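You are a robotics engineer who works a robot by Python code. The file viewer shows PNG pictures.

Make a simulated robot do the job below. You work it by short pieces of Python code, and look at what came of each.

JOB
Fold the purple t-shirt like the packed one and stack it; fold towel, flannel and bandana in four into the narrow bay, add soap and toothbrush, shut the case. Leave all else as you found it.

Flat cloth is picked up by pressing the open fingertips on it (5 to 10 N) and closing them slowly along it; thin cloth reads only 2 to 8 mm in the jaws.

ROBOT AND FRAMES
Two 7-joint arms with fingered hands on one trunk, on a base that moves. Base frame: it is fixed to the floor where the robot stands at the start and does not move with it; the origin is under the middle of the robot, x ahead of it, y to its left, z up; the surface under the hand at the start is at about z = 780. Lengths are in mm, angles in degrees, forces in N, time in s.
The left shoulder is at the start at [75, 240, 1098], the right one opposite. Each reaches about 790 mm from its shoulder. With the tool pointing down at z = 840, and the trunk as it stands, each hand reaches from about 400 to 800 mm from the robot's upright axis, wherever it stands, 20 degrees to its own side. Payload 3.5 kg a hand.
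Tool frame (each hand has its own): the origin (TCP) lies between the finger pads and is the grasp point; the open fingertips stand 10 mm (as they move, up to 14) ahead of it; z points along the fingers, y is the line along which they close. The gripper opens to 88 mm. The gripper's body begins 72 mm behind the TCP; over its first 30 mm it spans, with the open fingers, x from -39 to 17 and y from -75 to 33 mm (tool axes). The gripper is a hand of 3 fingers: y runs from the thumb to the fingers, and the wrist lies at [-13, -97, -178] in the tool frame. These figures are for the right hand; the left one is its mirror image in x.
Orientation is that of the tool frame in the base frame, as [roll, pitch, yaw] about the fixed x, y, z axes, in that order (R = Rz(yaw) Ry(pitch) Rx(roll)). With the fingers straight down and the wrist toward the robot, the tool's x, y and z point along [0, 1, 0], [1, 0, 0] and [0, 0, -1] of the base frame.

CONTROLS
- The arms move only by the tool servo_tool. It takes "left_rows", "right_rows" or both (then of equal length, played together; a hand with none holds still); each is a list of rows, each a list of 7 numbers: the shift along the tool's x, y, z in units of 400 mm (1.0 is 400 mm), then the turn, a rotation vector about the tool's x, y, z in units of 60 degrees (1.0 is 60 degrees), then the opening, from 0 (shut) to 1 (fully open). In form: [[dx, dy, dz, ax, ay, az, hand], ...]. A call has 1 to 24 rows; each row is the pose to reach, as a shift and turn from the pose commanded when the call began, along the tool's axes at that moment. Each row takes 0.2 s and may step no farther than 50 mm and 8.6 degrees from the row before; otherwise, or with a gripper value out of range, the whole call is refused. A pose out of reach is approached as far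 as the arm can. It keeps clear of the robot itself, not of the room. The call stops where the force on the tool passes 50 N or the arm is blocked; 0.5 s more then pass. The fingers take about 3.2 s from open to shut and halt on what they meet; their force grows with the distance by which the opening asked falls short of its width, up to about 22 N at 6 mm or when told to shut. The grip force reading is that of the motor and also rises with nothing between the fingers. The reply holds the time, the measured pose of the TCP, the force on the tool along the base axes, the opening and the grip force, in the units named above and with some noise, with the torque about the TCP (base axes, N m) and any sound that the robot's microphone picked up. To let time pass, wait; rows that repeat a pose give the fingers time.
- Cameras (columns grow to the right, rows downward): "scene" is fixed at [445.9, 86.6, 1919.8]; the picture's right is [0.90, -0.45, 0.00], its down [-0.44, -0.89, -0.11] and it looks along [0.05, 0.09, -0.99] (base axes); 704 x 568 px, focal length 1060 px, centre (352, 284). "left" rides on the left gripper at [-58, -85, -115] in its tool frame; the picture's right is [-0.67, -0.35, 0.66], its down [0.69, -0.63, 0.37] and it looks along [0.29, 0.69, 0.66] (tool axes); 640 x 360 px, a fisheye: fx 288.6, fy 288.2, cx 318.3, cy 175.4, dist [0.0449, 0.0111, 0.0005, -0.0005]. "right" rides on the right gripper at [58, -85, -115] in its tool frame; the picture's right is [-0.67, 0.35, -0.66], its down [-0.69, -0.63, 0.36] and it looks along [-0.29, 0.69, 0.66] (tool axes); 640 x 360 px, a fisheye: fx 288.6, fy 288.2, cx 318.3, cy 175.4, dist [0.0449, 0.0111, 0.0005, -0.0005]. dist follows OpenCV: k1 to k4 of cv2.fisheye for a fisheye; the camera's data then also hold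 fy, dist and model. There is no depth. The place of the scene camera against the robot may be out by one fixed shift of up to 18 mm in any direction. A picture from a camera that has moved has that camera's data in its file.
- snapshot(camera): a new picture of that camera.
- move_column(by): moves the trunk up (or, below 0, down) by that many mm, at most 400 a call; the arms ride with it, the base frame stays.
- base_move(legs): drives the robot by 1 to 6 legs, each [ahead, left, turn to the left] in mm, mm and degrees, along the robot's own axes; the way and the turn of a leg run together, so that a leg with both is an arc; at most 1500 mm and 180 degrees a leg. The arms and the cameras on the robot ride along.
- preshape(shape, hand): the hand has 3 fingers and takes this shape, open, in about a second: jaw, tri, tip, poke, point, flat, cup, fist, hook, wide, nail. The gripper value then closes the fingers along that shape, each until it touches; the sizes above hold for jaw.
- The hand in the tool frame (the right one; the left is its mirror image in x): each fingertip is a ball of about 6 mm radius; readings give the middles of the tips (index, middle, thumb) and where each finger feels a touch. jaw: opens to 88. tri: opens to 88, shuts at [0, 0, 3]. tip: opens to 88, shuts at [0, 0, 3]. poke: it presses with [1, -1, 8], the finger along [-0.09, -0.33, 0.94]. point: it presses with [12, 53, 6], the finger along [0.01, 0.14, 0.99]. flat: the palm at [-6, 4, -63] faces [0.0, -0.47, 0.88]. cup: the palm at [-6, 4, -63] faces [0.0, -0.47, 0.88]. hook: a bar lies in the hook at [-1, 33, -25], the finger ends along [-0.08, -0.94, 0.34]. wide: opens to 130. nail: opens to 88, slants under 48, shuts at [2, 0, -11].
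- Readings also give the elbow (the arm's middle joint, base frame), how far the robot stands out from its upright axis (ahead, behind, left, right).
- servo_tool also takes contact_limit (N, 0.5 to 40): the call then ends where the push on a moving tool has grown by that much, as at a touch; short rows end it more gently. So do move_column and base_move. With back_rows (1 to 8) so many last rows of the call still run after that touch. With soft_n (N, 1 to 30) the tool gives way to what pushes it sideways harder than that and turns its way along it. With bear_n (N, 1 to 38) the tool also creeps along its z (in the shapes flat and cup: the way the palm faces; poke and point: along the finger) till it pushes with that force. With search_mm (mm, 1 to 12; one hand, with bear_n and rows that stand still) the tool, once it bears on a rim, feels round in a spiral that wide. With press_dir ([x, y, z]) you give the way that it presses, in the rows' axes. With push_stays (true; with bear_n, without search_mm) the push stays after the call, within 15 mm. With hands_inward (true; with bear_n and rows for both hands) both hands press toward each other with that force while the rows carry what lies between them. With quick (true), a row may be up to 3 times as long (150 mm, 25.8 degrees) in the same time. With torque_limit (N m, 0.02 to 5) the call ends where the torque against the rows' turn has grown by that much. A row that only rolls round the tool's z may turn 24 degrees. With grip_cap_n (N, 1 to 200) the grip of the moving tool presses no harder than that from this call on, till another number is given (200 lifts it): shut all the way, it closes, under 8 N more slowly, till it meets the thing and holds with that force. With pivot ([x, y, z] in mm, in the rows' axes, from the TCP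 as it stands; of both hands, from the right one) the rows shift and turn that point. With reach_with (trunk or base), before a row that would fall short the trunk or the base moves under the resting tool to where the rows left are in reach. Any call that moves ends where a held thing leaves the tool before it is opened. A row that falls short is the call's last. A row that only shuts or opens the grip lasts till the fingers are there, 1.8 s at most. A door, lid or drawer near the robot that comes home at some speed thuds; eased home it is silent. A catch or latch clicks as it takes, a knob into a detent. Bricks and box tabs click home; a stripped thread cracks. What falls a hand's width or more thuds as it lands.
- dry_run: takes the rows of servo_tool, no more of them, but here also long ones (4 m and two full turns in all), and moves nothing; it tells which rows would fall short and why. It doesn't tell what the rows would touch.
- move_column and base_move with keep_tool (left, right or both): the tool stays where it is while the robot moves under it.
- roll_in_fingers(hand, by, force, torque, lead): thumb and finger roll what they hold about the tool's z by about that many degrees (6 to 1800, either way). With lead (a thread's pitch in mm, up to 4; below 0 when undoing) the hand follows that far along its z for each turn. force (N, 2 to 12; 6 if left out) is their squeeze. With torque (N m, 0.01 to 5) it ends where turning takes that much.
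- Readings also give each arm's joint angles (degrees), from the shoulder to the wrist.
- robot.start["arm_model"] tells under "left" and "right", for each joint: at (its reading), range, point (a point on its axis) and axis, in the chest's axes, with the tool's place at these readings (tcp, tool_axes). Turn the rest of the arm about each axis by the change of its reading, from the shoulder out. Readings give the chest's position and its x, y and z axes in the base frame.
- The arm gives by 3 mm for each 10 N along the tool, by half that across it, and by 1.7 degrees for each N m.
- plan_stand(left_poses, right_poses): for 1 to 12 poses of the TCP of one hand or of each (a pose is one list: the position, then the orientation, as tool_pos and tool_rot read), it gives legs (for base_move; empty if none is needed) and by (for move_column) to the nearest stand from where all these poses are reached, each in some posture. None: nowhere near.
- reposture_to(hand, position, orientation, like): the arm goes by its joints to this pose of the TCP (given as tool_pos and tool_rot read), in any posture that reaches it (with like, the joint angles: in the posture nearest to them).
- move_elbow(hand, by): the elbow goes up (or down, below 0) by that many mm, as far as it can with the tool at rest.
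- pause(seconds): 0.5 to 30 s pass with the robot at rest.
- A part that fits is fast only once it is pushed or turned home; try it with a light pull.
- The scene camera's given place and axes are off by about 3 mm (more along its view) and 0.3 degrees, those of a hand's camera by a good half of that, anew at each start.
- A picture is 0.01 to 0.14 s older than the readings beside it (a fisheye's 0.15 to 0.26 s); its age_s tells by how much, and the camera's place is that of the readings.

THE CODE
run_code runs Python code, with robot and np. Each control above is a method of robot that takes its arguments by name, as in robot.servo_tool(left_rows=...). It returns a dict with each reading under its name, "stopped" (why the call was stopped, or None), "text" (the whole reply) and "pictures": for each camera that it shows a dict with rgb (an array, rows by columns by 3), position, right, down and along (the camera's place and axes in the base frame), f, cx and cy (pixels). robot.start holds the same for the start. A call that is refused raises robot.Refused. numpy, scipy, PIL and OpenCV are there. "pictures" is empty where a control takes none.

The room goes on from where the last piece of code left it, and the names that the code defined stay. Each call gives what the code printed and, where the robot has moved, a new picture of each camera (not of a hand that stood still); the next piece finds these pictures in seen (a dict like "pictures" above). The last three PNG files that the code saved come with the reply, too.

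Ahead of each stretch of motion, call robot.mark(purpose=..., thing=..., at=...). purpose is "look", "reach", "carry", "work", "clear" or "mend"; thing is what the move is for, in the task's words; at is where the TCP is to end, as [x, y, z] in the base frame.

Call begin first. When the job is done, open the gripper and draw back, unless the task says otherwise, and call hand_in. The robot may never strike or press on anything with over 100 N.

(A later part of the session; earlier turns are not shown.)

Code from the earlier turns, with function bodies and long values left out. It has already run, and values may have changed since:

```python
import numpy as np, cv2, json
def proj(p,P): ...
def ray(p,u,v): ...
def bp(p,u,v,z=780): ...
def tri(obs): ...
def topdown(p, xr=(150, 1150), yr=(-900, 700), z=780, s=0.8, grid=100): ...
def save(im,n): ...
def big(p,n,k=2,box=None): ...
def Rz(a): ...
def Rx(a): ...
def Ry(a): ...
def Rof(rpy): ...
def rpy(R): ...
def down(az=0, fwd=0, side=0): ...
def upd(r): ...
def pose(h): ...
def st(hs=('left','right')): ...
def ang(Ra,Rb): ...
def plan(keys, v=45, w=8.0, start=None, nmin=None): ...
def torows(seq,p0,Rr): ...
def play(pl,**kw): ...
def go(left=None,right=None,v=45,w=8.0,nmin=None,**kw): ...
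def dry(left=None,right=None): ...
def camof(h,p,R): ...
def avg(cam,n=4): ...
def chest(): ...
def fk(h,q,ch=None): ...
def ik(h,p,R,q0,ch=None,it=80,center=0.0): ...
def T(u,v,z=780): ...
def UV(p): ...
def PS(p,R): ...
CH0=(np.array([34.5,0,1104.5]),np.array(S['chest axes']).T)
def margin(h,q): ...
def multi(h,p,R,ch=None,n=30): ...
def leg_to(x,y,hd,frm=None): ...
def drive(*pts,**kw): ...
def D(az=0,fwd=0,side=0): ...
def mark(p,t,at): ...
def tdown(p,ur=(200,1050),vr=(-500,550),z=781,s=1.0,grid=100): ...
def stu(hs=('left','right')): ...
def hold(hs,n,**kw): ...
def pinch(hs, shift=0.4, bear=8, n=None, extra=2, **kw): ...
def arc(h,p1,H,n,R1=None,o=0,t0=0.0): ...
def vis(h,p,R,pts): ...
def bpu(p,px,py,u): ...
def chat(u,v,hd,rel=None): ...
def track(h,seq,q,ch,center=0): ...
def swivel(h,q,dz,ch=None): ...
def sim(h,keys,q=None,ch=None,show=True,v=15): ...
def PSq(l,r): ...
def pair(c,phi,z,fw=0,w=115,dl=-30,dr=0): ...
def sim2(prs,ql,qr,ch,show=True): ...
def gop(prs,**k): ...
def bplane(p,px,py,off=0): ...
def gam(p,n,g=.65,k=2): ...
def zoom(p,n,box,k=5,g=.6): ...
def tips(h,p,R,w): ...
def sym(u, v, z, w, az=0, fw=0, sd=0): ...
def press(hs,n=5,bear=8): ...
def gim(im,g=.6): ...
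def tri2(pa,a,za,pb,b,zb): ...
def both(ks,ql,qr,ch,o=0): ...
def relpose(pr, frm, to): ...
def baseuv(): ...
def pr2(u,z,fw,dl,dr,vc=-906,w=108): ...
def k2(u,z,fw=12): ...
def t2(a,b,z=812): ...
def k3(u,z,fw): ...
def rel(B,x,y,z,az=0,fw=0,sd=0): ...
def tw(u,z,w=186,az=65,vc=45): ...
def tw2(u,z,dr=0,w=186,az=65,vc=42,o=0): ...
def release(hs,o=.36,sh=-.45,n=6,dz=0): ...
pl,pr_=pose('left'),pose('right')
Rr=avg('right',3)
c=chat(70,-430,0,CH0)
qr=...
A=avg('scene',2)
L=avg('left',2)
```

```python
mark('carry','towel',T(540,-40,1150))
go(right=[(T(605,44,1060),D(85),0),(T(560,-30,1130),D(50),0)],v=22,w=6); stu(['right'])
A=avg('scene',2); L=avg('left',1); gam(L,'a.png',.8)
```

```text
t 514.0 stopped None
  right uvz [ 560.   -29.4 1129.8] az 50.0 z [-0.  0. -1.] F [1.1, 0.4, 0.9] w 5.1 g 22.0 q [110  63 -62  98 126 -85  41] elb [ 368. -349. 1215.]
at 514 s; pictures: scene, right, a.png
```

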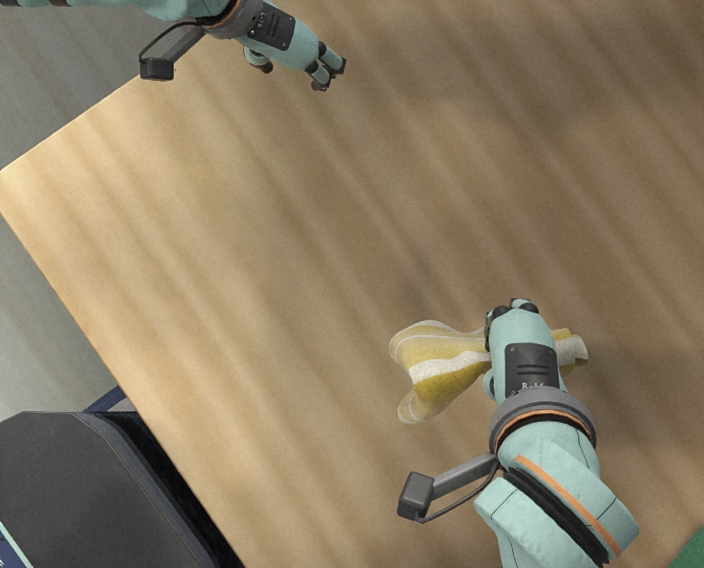

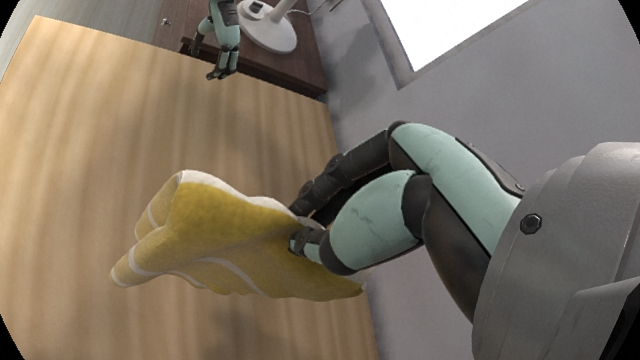

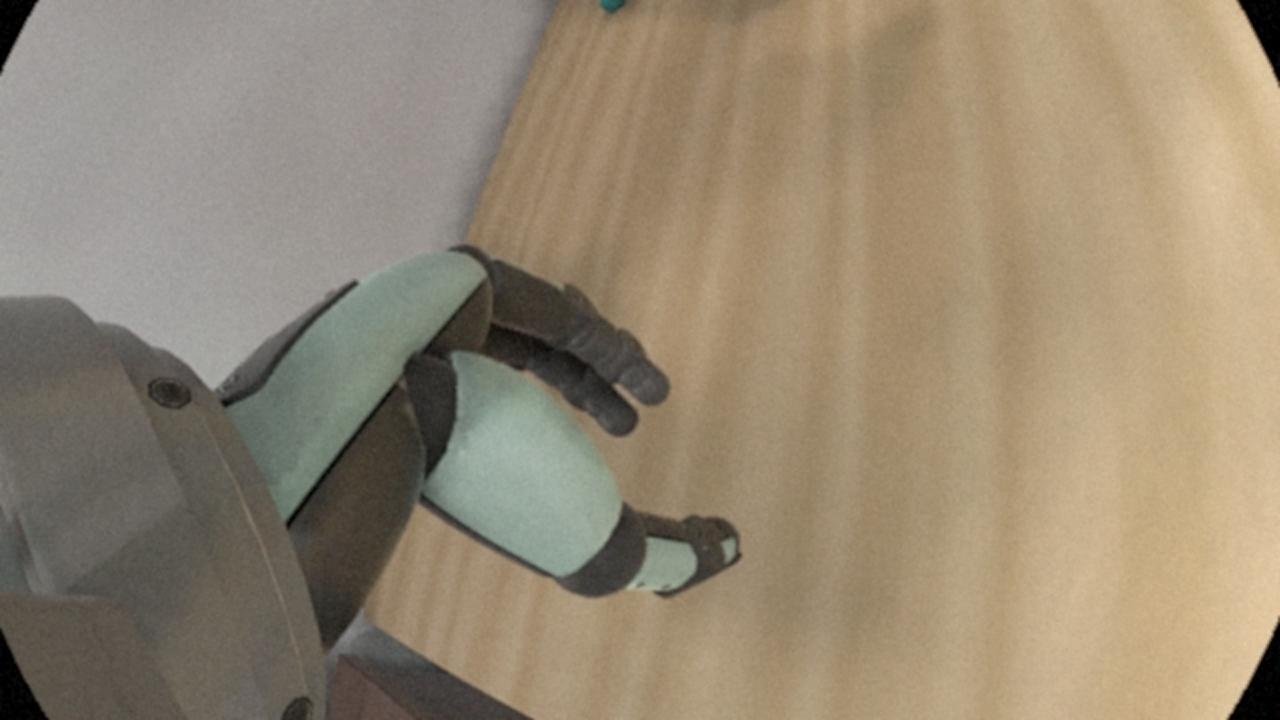

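```python
B=baseuv(); B4=(25,-415,0); c=chat(*B4,CH0)
kr=rel(B,415,-215,1165,0); kl=rel(B,450,130,1080,-65)
qr=sim('right',[kr+(0,)]); ql=sim('left',[kl+(.4,)])
qr=sim('right',[(T(425,-630,1040),D(0),0),(T(520,-630,985),D(0,-5),0),(T(640,-630,880),D(0,-10),0),(T(728,-630,812),D(0,-10),0)],q=qr,ch=c)
mark('carry','towel',T(440,-630,1165))
go(left=[kl+(.4,)],right=[kr+(0,)],v=30,w=6)
drive(B4); stu()
L=avg('left',3); Rr=avg('right',3); gam(L,'a.png',.8); gam(Rr,'b.png',.8)
```

```text
right [ 449. -162. 1165.] q [ 130.   91.  -73.  127.  133. -107.  101.] err 0 elb [ 247. -432. 1260.] minz 1220 wr [ 352. -178. 1342.]
  left [ 472.  184. 1080.] q [ 93.  77. -51. 117. 133. -80.  24.] err 0 elb [ 295.  510. 1174.] minz 1092 wr [ 440.  276. 1258.]
  right [ 425. -630. 1040.] q [  62.   62.  -11.  141.  143. -161.  141.] err 6 elb [ 314. -875. 1053.] minz 1053 wr [ 336. -643. 1222.]
  right [ 520. -630.  985.] q [  55.   43.  -11.  122.  118. -161.  117.] err 0 elb [ 330. -816.  969.] minz 969 wr [ 439. -643. 1171.]
  right [ 640. -630.  880.] q [  55.   21.   -3.   88.   64. -128.   62.] err 0 elb [ 344. -715.  918.] minz 904 wr [ 576. -643. 1072.]
  right [ 728. -630.  812.] q [ 67.  21. -11.  49.  49. -90.  40.] err 0 elb [ 383. -694.  970.] minz 922 wr [ 663. -643. 1004.]
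base uv [  22.6 -421.8] -1.1 None
t 520.1 stopped None
  left uvz [ 472.4 -301.9 1080.1] az -65.3 z [ 0.  0. -1.] F [-0.4, -1.1, 2.9] w 35.4 g 0.0 q [ 94  77 -52 118 132 -80  25] elb [ 310.   36. 1178.]
  right uvz [ 432.1 -644.9 1165.6] az -0.9 z [ 0. -0. -1.] F [1.6, -0.7, 1.1] w 4.8 g 22.1 q [ 130   91  -73  127  134 -108  101] elb [ 214. -903. 1262.]
at 521 s; pictures: scene, right, left, a.png, b.png
```

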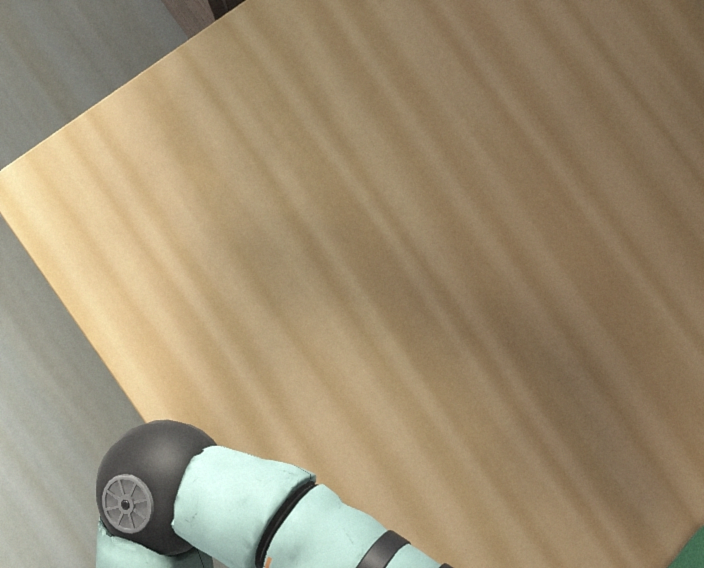

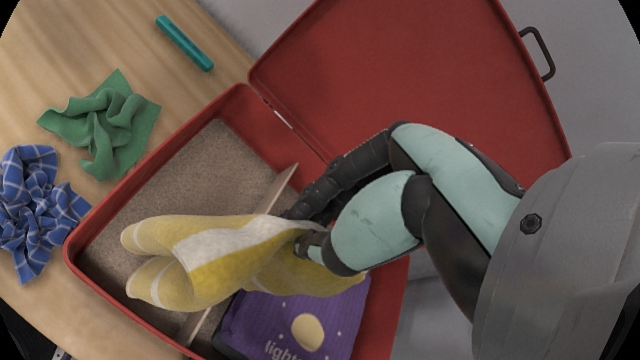

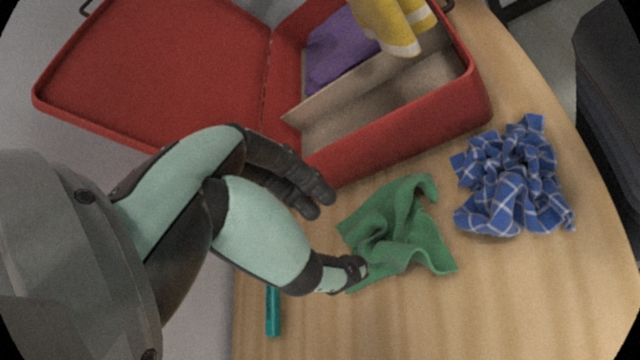

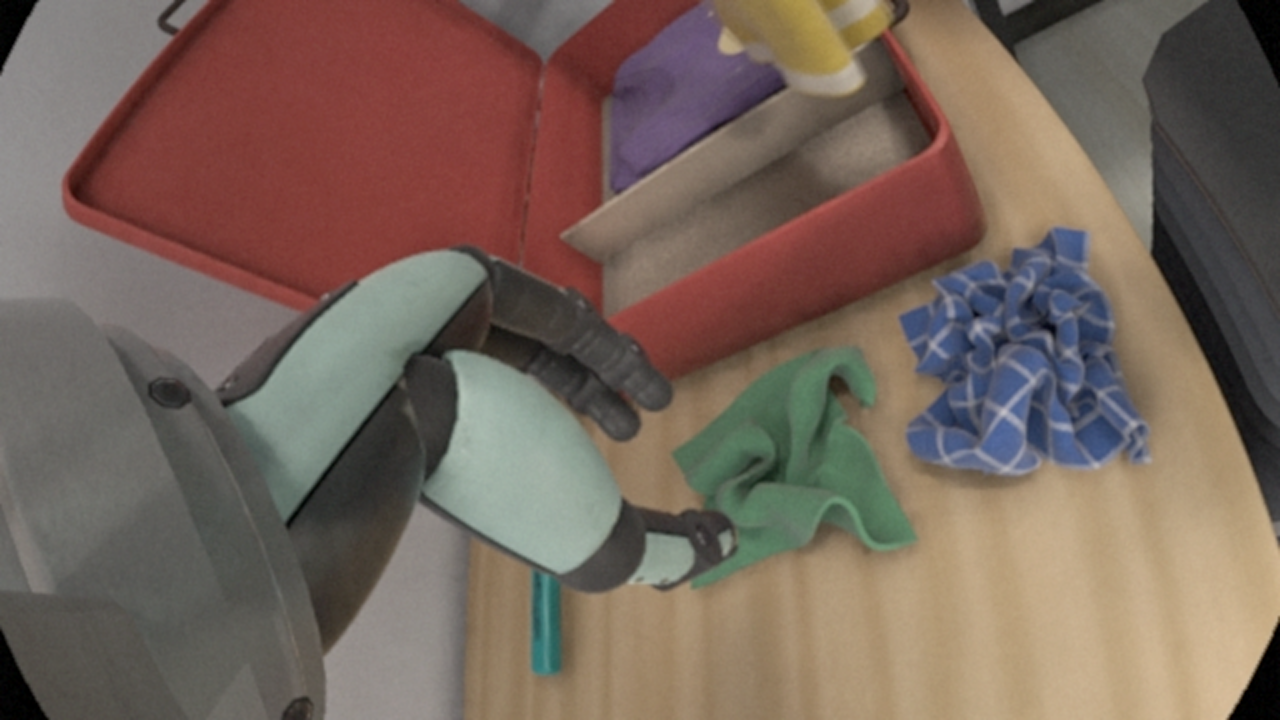

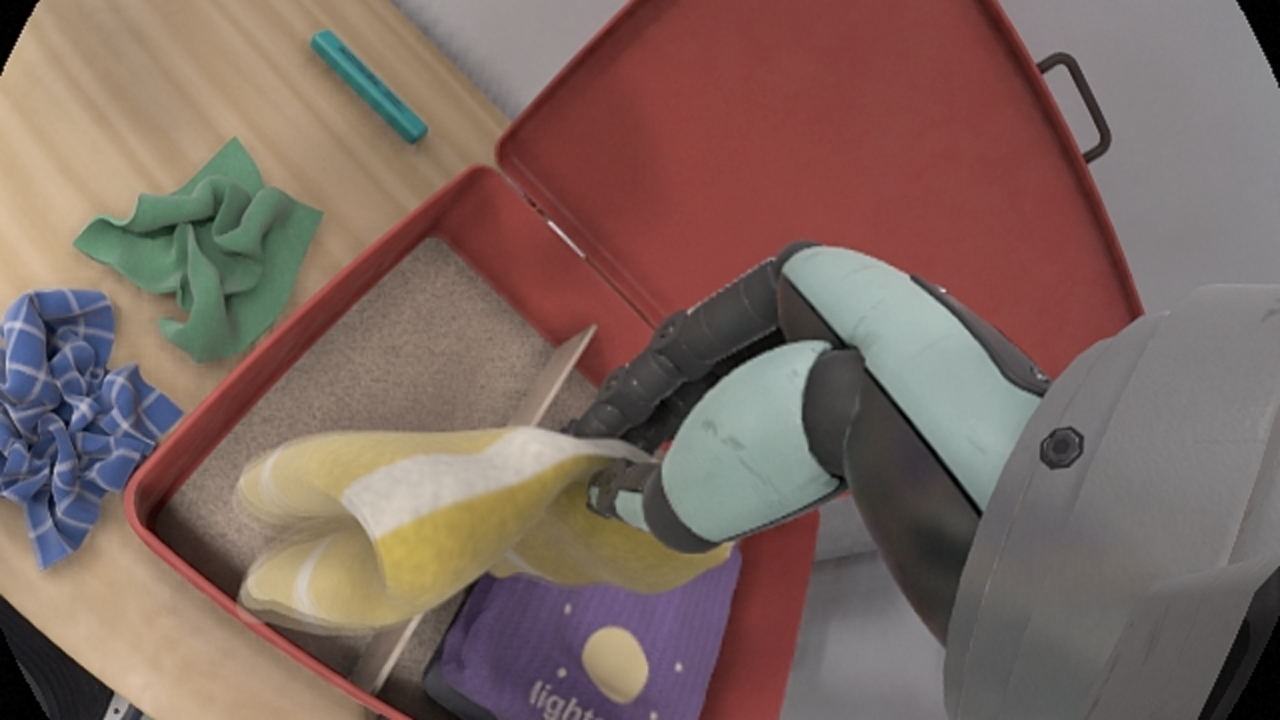

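```python
L=avg('left',1); Rr=avg('right',1); FL_L,FL_R=avg('left',5),avg('right',5); L,Rr=FL_L,FL_R
for n,a,b in [('lobe far',(858,88),(243,492)),('lobe near',(884,28),(245,595)),('rim corner',(941,135),(133,500)),('divider',(560,236),(596,326)),('lid corner',(545,66),None),('handle',None,None)]:
    if b: X,res=tri([(L,a[0]/2,a[1]/2),(Rr,b[0]/2,b[1]/2)]); print(n,UV(X).round(),res)
save(np.hstack([gim(tdown(Rr,(320,850),(-780,-480),z,1.8,50),.8) for z in (885,850,787)]),'a.png')
gam(L,'b.png',.8)
qr=sim('right',[(T(440,-630,1100),D(0,-8),0),(T(435,-630,1040),D(0,-14),0),(T(530,-630,985),D(0,-14),0),(T(640,-630,880),D(0,-12),0),(T(728,-630,812),D(0,-8),0)])
```

```text
lobe far [ 405. -570.  934.] [5.4 5.4]
lobe near [ 365. -605.  940.] [1.8 1.8]
rim corner [ 368. -524.  905.] [1.2 1.2]
divider [ 780. -721.  853.] [1.1 1.1]
  right [ 440. -630. 1100.] q [ 122.   86.  -76.  128.  129. -102.  100.] err 0 elb [ 244. -898. 1249.] minz 1249 wr [ 369. -643. 1290.]
  right [ 435. -630. 1040.] q [115.  85. -79. 131. 124. -97. 100.] err 0 elb [ 256. -900. 1230.] minz 1230 wr [ 384. -643. 1236.]
  right [ 530. -630.  985.] q [104.  74. -81. 113. 110. -89.  89.] err 0 elb [ 310. -875. 1194.] minz 1194 wr [ 479. -643. 1181.]
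  right [ 640. -630.  880.] q [ 92.  57. -81.  85.  95. -75.  73.] err 0 elb [ 366. -826. 1122.] minz 1122 wr [ 582. -643. 1074.]
  right [ 728. -630.  812.] q [ 87.  38. -79.  50.  90. -61.  52.] err 0 elb [ 397. -749. 1064.] minz 1064 wr [ 657. -643. 1002.]
at 525 s; pictures: a.png, b.png
```

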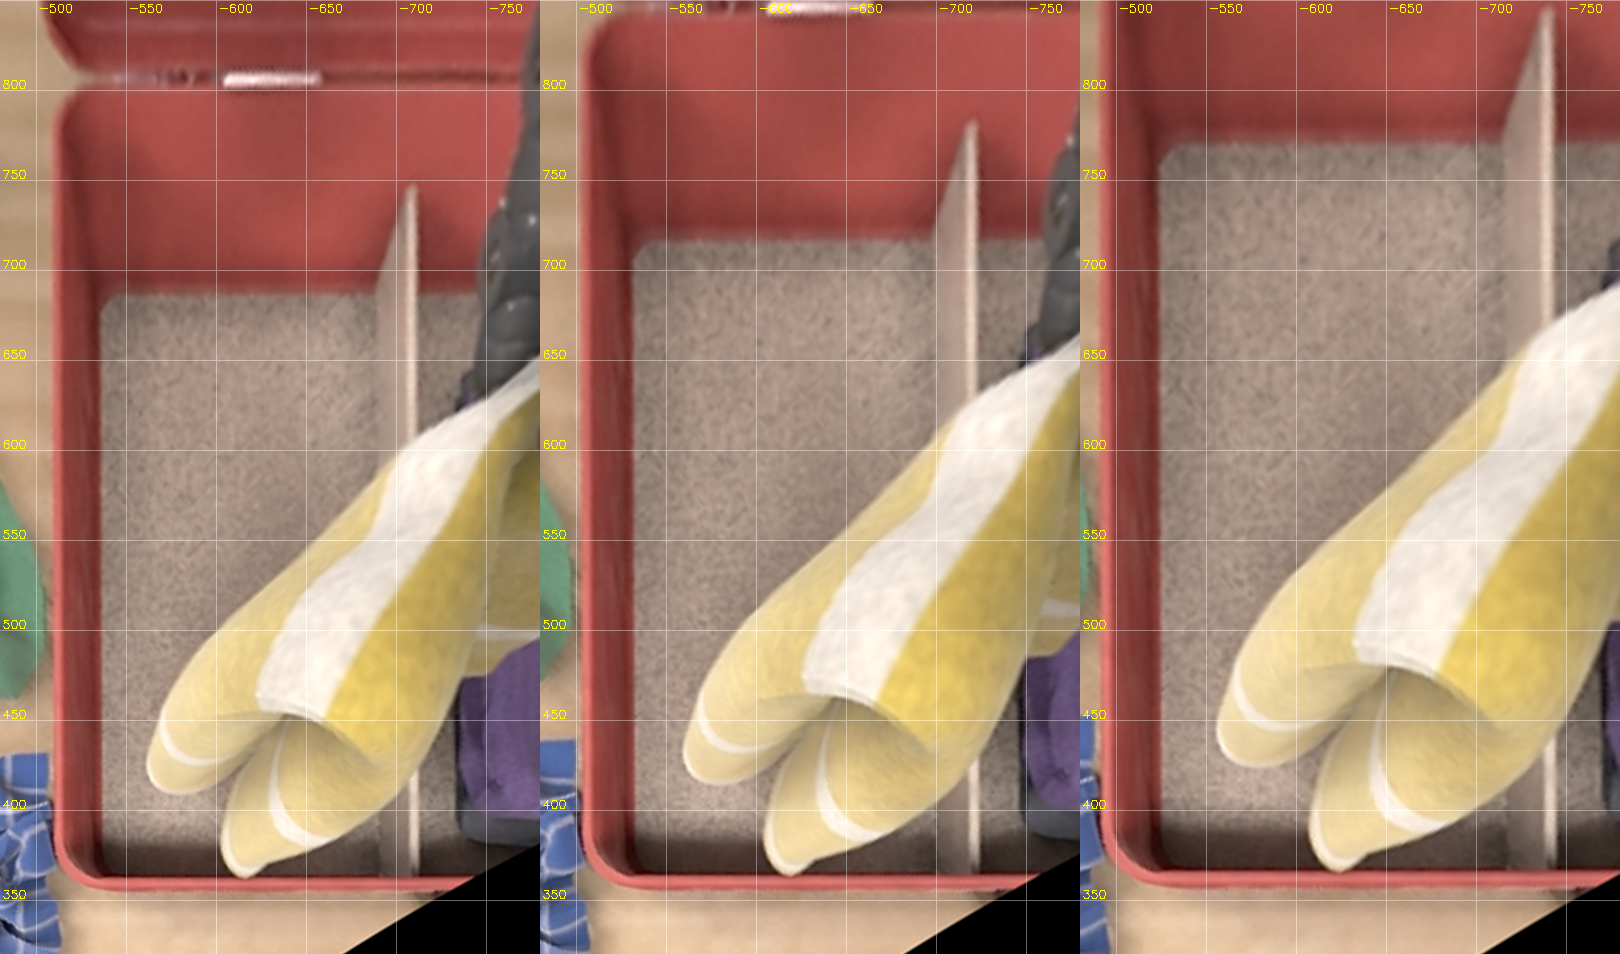

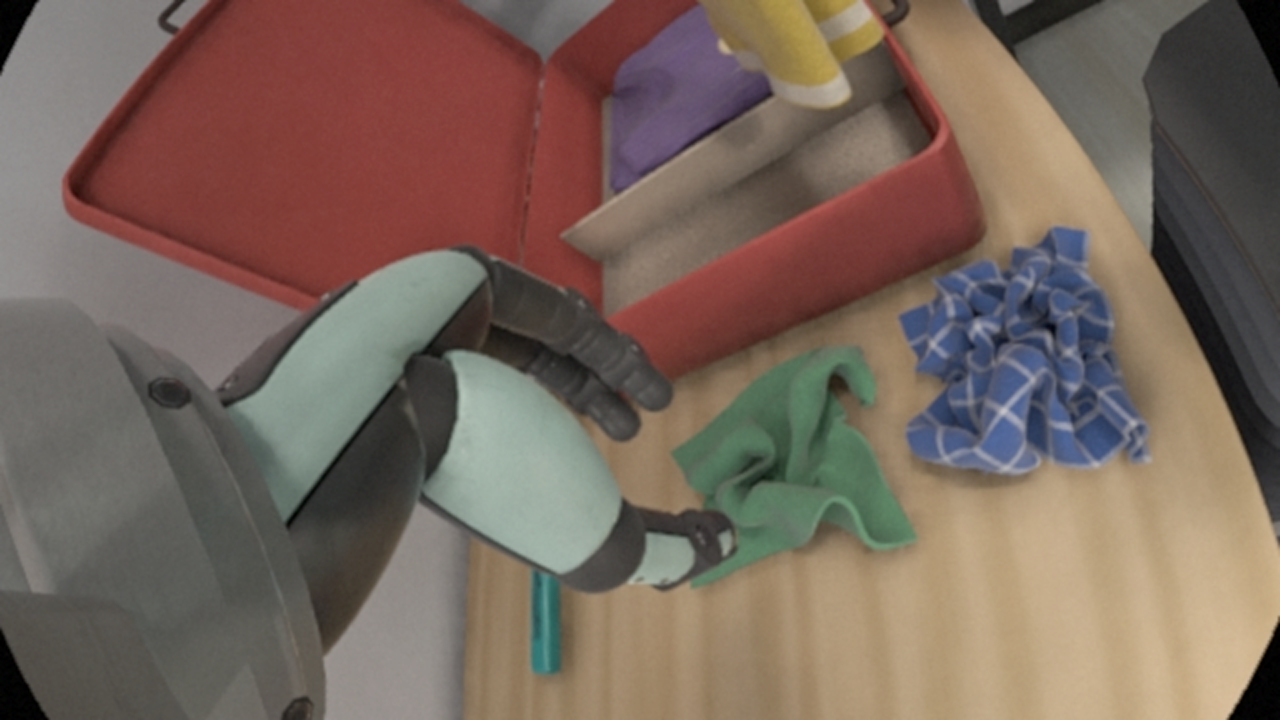

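```python
mark('carry','towel',T(728,-620,812))
go(right=[(T(445,-622,1110),D(-8,-8),0),(T(440,-620,1035),D(-12,-14),0)],v=18); stu(['right'])
L=avg('left',1); Rr=avg('right',1); gam(L,'a.png',.8); gam(Rr,'b.png',.8)
```

```text
t 527.0 stopped None
  right uvz [ 440.6 -619.3 1034.4] az -12.0 z [-0.24  0.01 -0.97] F [0.9, -1.7, 0.6] w 3.1 g 21.8 q [ 118   82  -83  131  124 -101  117] elb [ 270. -885. 1240.]
at 527 s; pictures: scene, right, a.png, b.png
```

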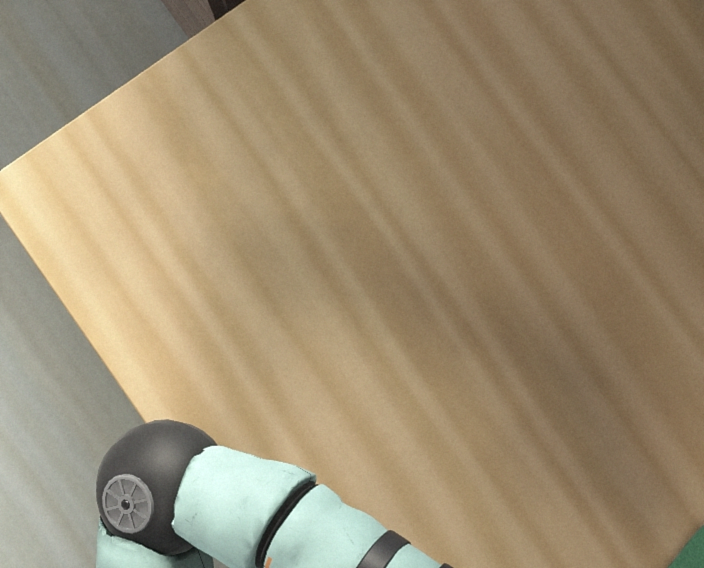

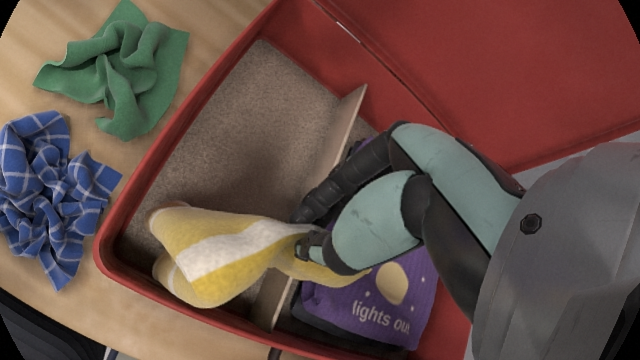

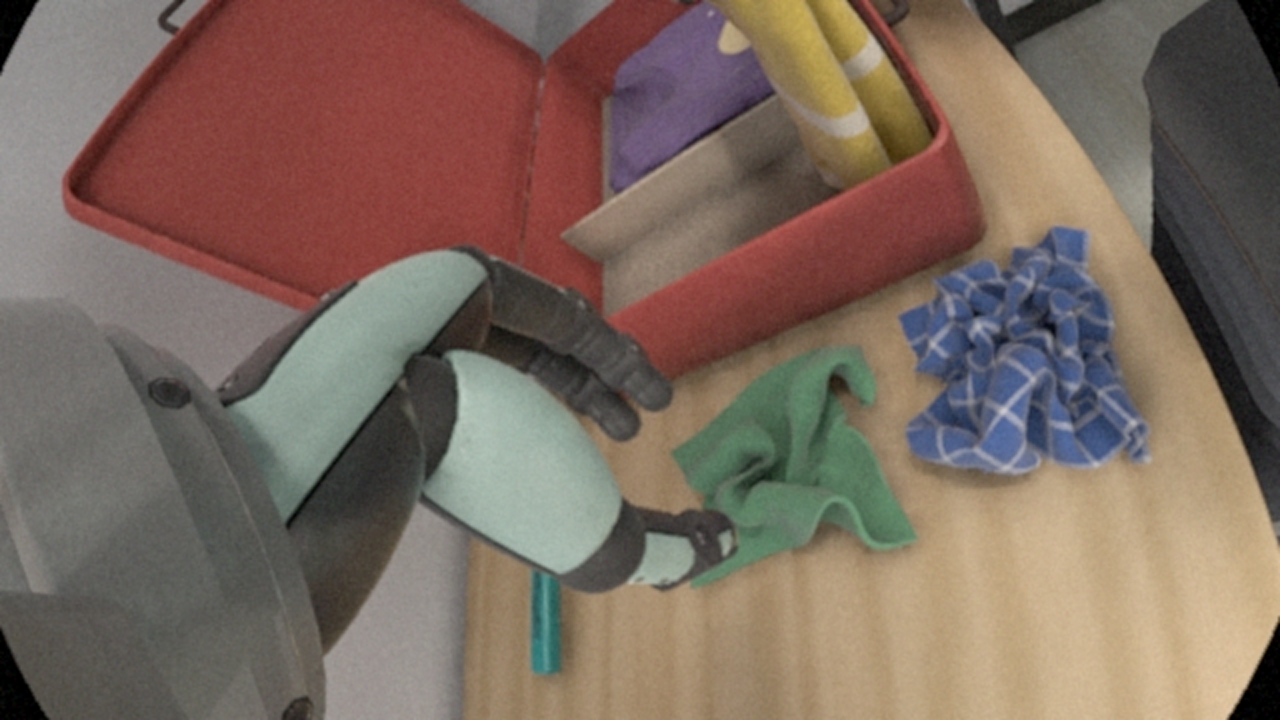

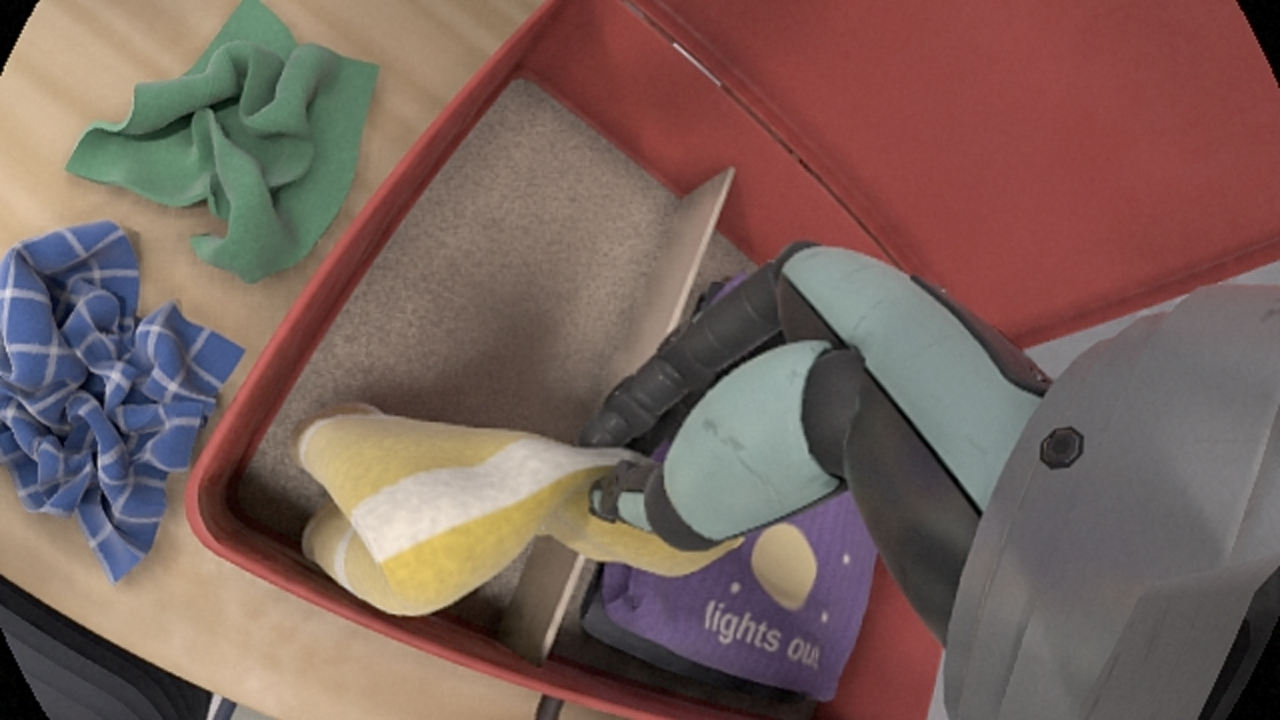

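```python
go(right=[(T(535,-620,990),D(-8,-14),0),(T(645,-620,890),D(-3,-12),0),(T(725,-620,822),D(0,-10),0)],v=22); stu(['right'])
L=avg('left',1); Rr=avg('right',2); gam(L,'a.png',.8); gam(Rr,'b.png',.7)
```

```text
t 531.5 stopped None
  right uvz [ 724.7 -618.7  821.6] az -0.2 z [-0.18 -0.03 -0.98] F [0.8, -0.1, 0.8] w 3.1 g 22.1 q [ 88  38 -77  51  92 -67  54] elb [ 399. -746. 1070.]
at 532 s; pictures: scene, right, a.png, b.png
```

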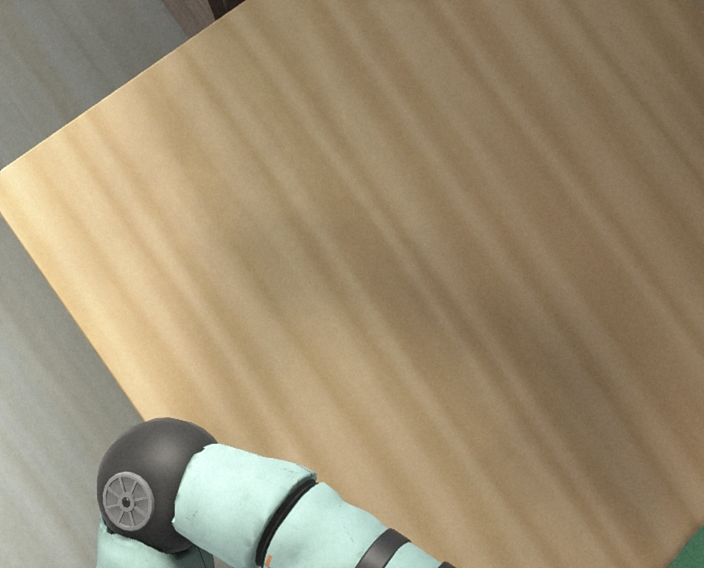

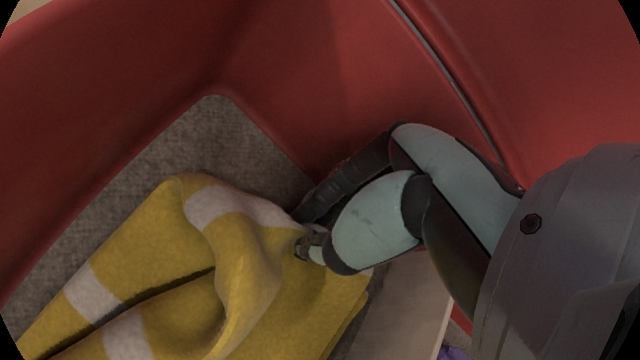

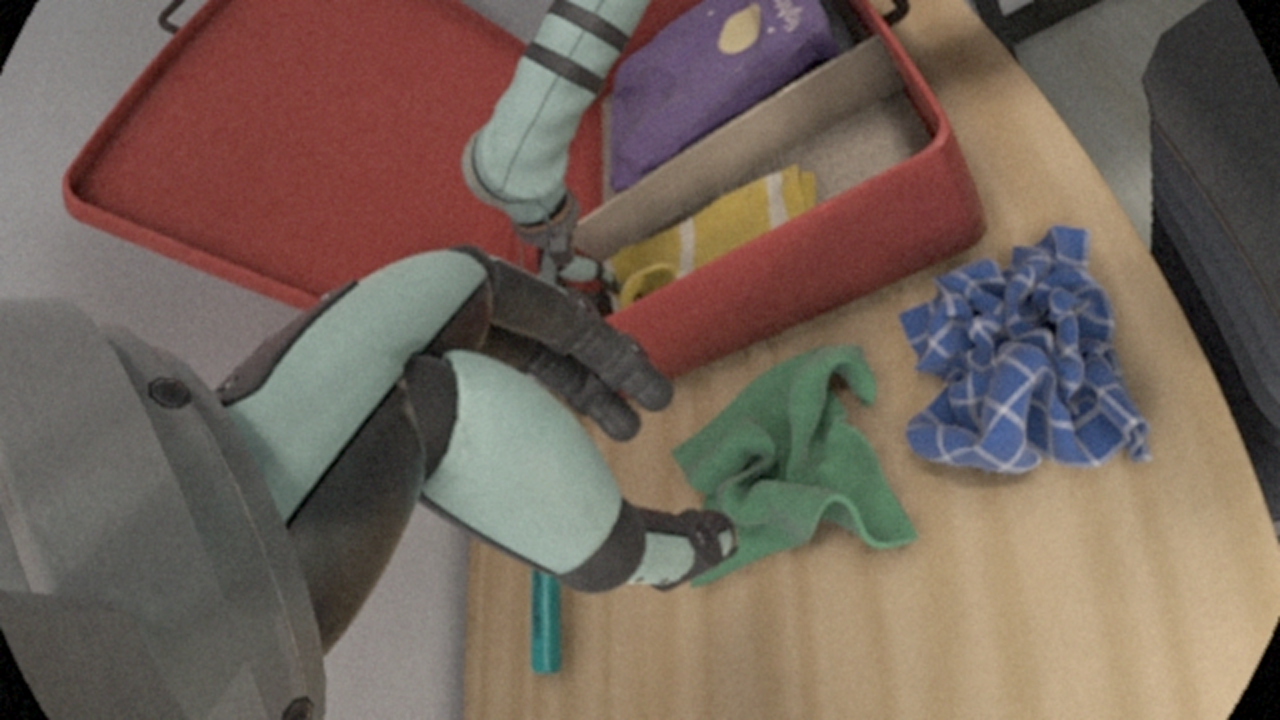

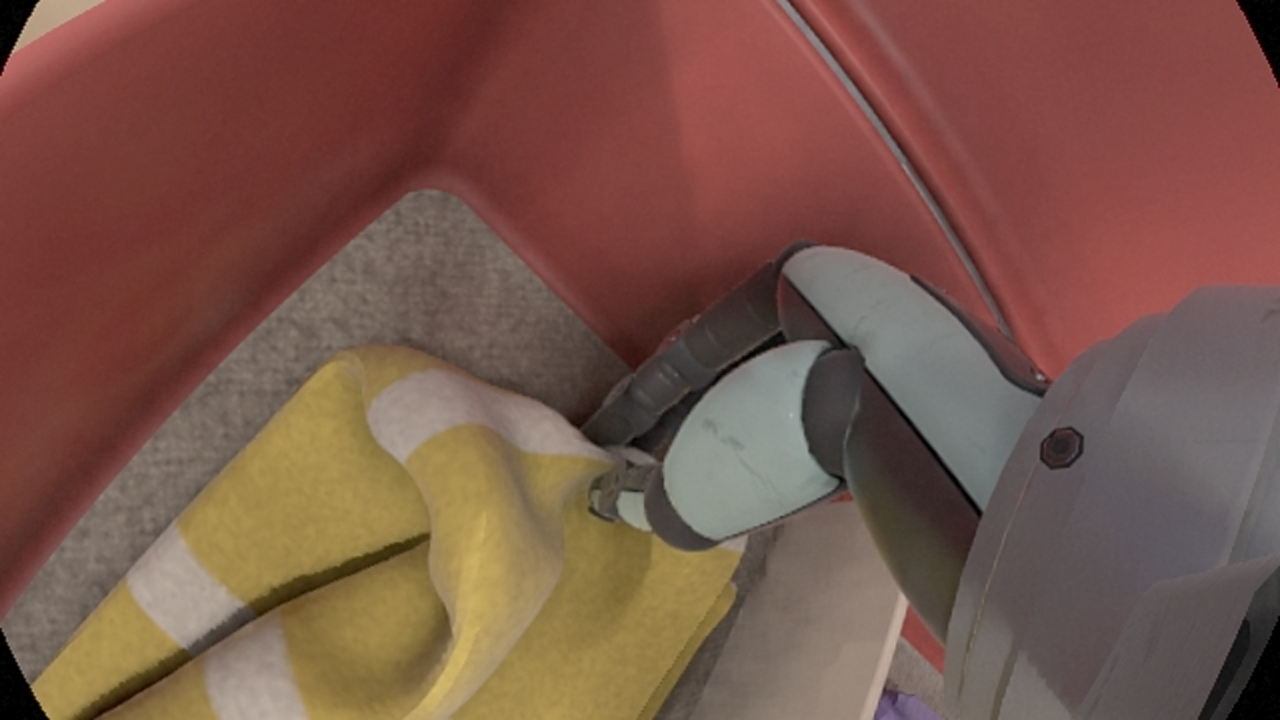

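```python
save(gim(tdown(Rr,(560,790),(-730,-500),805,4,20),.7),'a.png')
go(right=[(T(730,-620,810),D(0,-10),0)],v=10)
mark('clear','towel',T(560,-650,1000))
go(right=[(T(734,-620,811),D(0,-5),.3),(T(738,-620,850),D(0,0),.3),(T(690,-640,930),D(0,0),.35),(T(520,-690,1010),D(5,0),.4)],v=[10,15,30,40],nmin=[5,2,2,2]); stu(['right'])
Rr=avg('right',4); gam(Rr,'b.png',.7); save(gim(tdown(Rr,(400,790),(-730,-500),800,2.6,20),.7),'c.png')
```

```text
t 536.2 stopped None
  right uvz [ 518.6 -690.7 1009. ] az 5.0 z [ 0.01  0.01 -1.  ] F [0.8, 0.0, 0.5] w 34.7 g 0.0 q [ 98  92 -74 126  97 -75  78] elb [ 227. -927. 1194.]
at 536 s; pictures: scene, right, a.png, b.png, c.png
```

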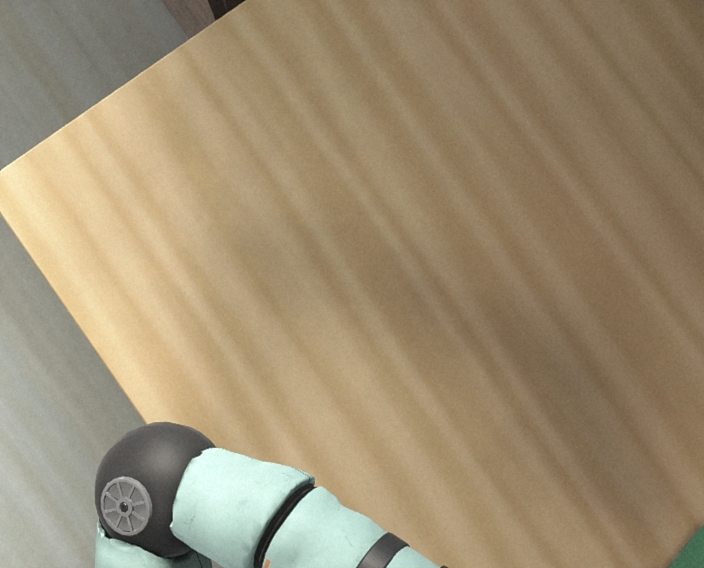

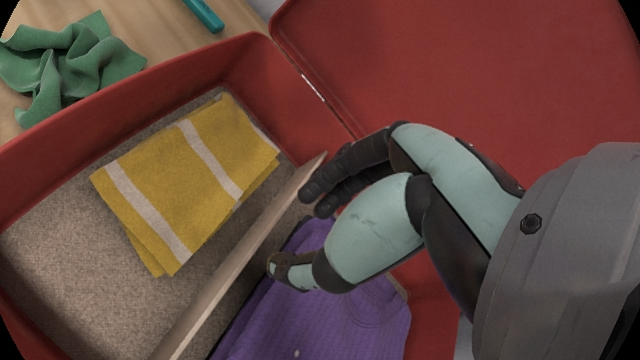

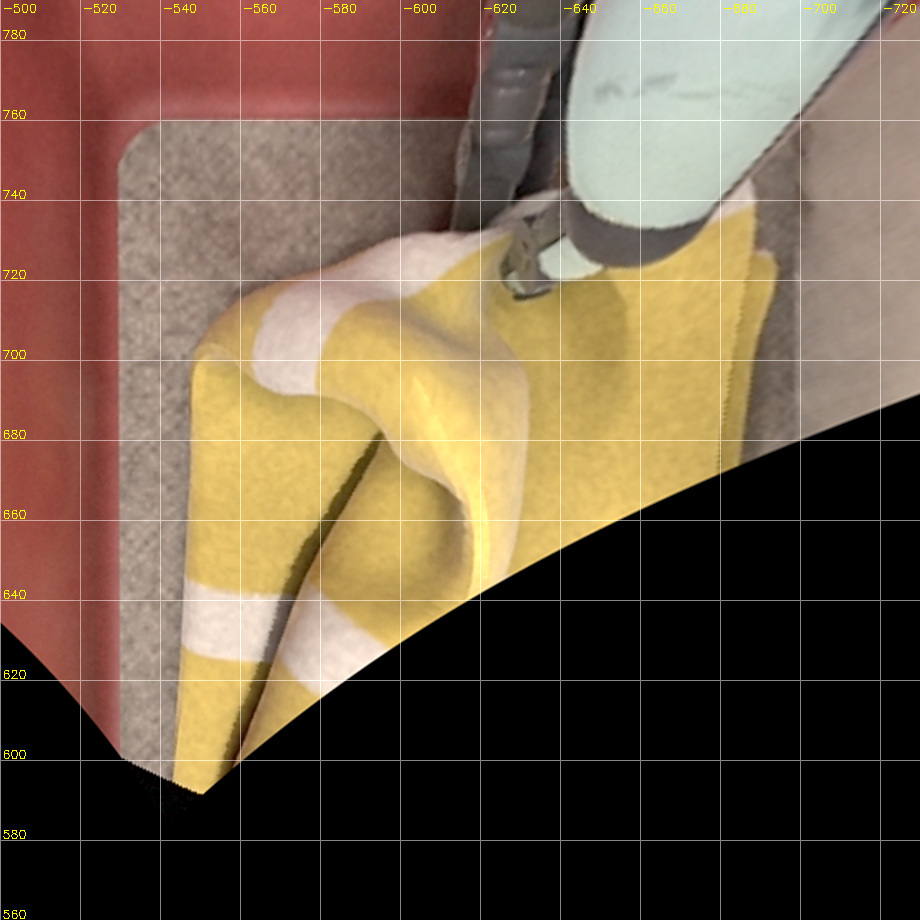

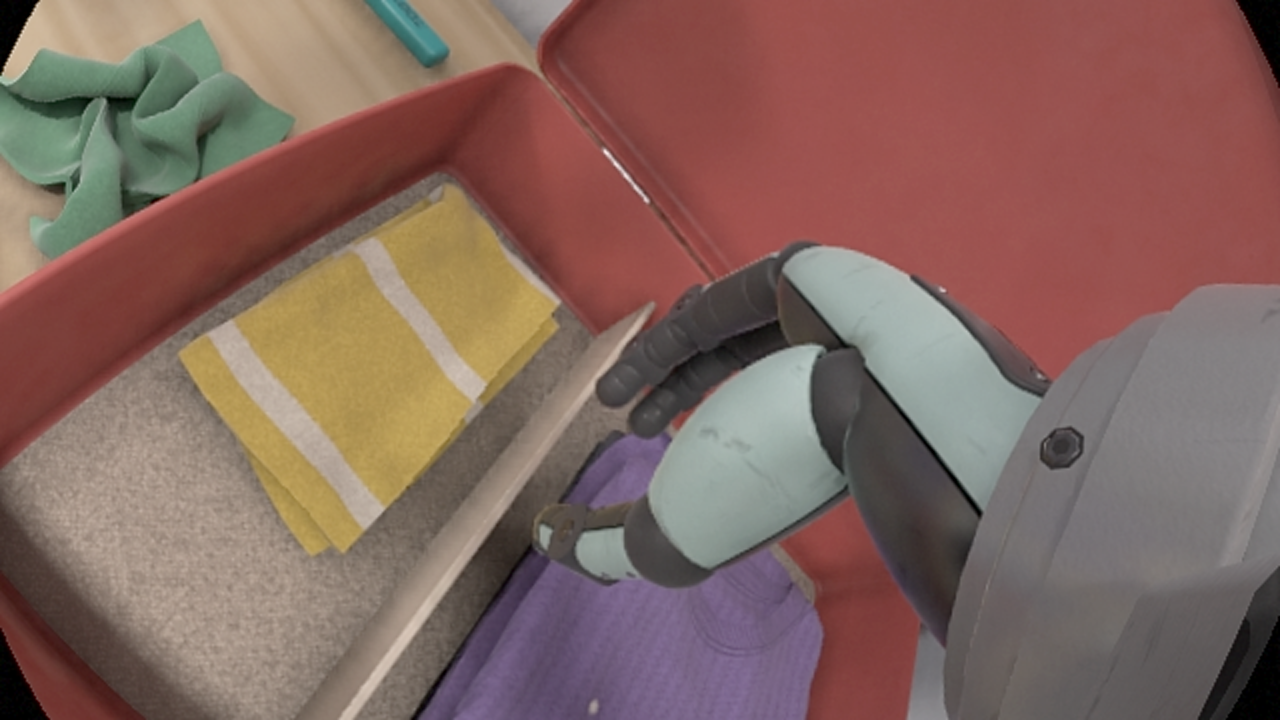

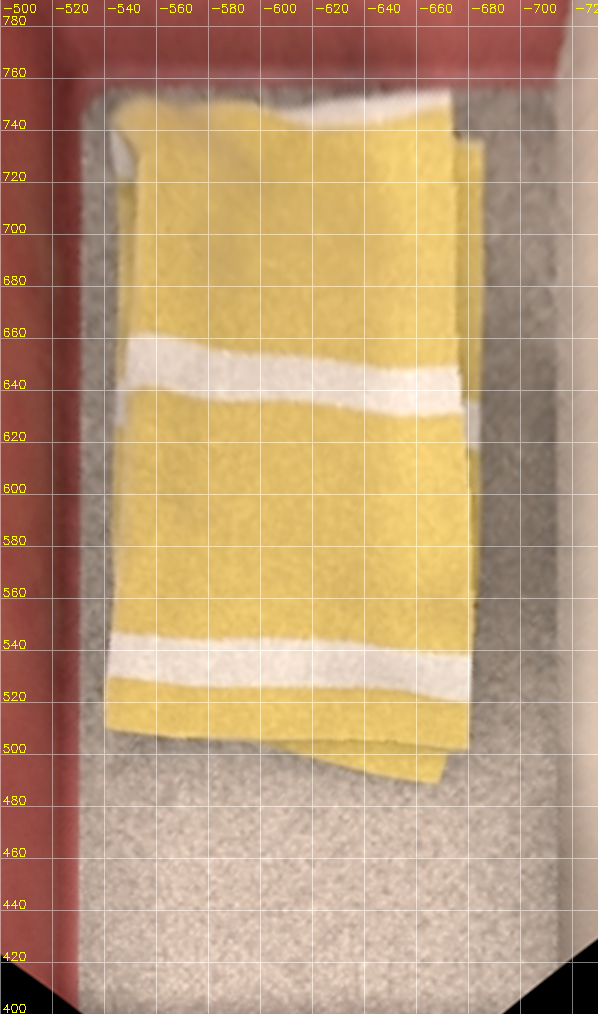

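```python
L,Rq=FL_L,FL_R
for n,a,b in [('f1',(916,540),(74,243)),('f2',(694,585),(235,137)),('f3',(672,455),(323,211)),('f4',(873,405),(160,322)),('b1',(899,318),(183,413)),('b2',(1086,232),(43,570))]:
    X,res=tri([(L,a[0]/2,a[1]/2),(Rq,b[0]/2,b[1]/2)]); print(n,UV(X).round(),res)
save(np.hstack([gim(tdown(p,(280,740),(-530,-250),786,2.4,20),.8) for p in (L,Rq)]),'a.png')
zoom(L,'b.png',(325,160,470,305),7,.8); zoom(Rq,'c.png',(25,55,175,195),7,.8)
```

```text
f1 [ 483. -312.  783.] [0.1 0.1]
f2 [ 672. -312.  788.] [0.5 0.5]
f3 [ 685. -434.  790.] [0.4 0.4]
f4 [ 492. -419.  786.] [0.4 0.4]
b1 [ 455. -486.  777.] [0.9 0.9]
b2 [ 292. -487.  782.] [0.9 0.9]
at 536 s; pictures: a.png, b.png, c.png
```

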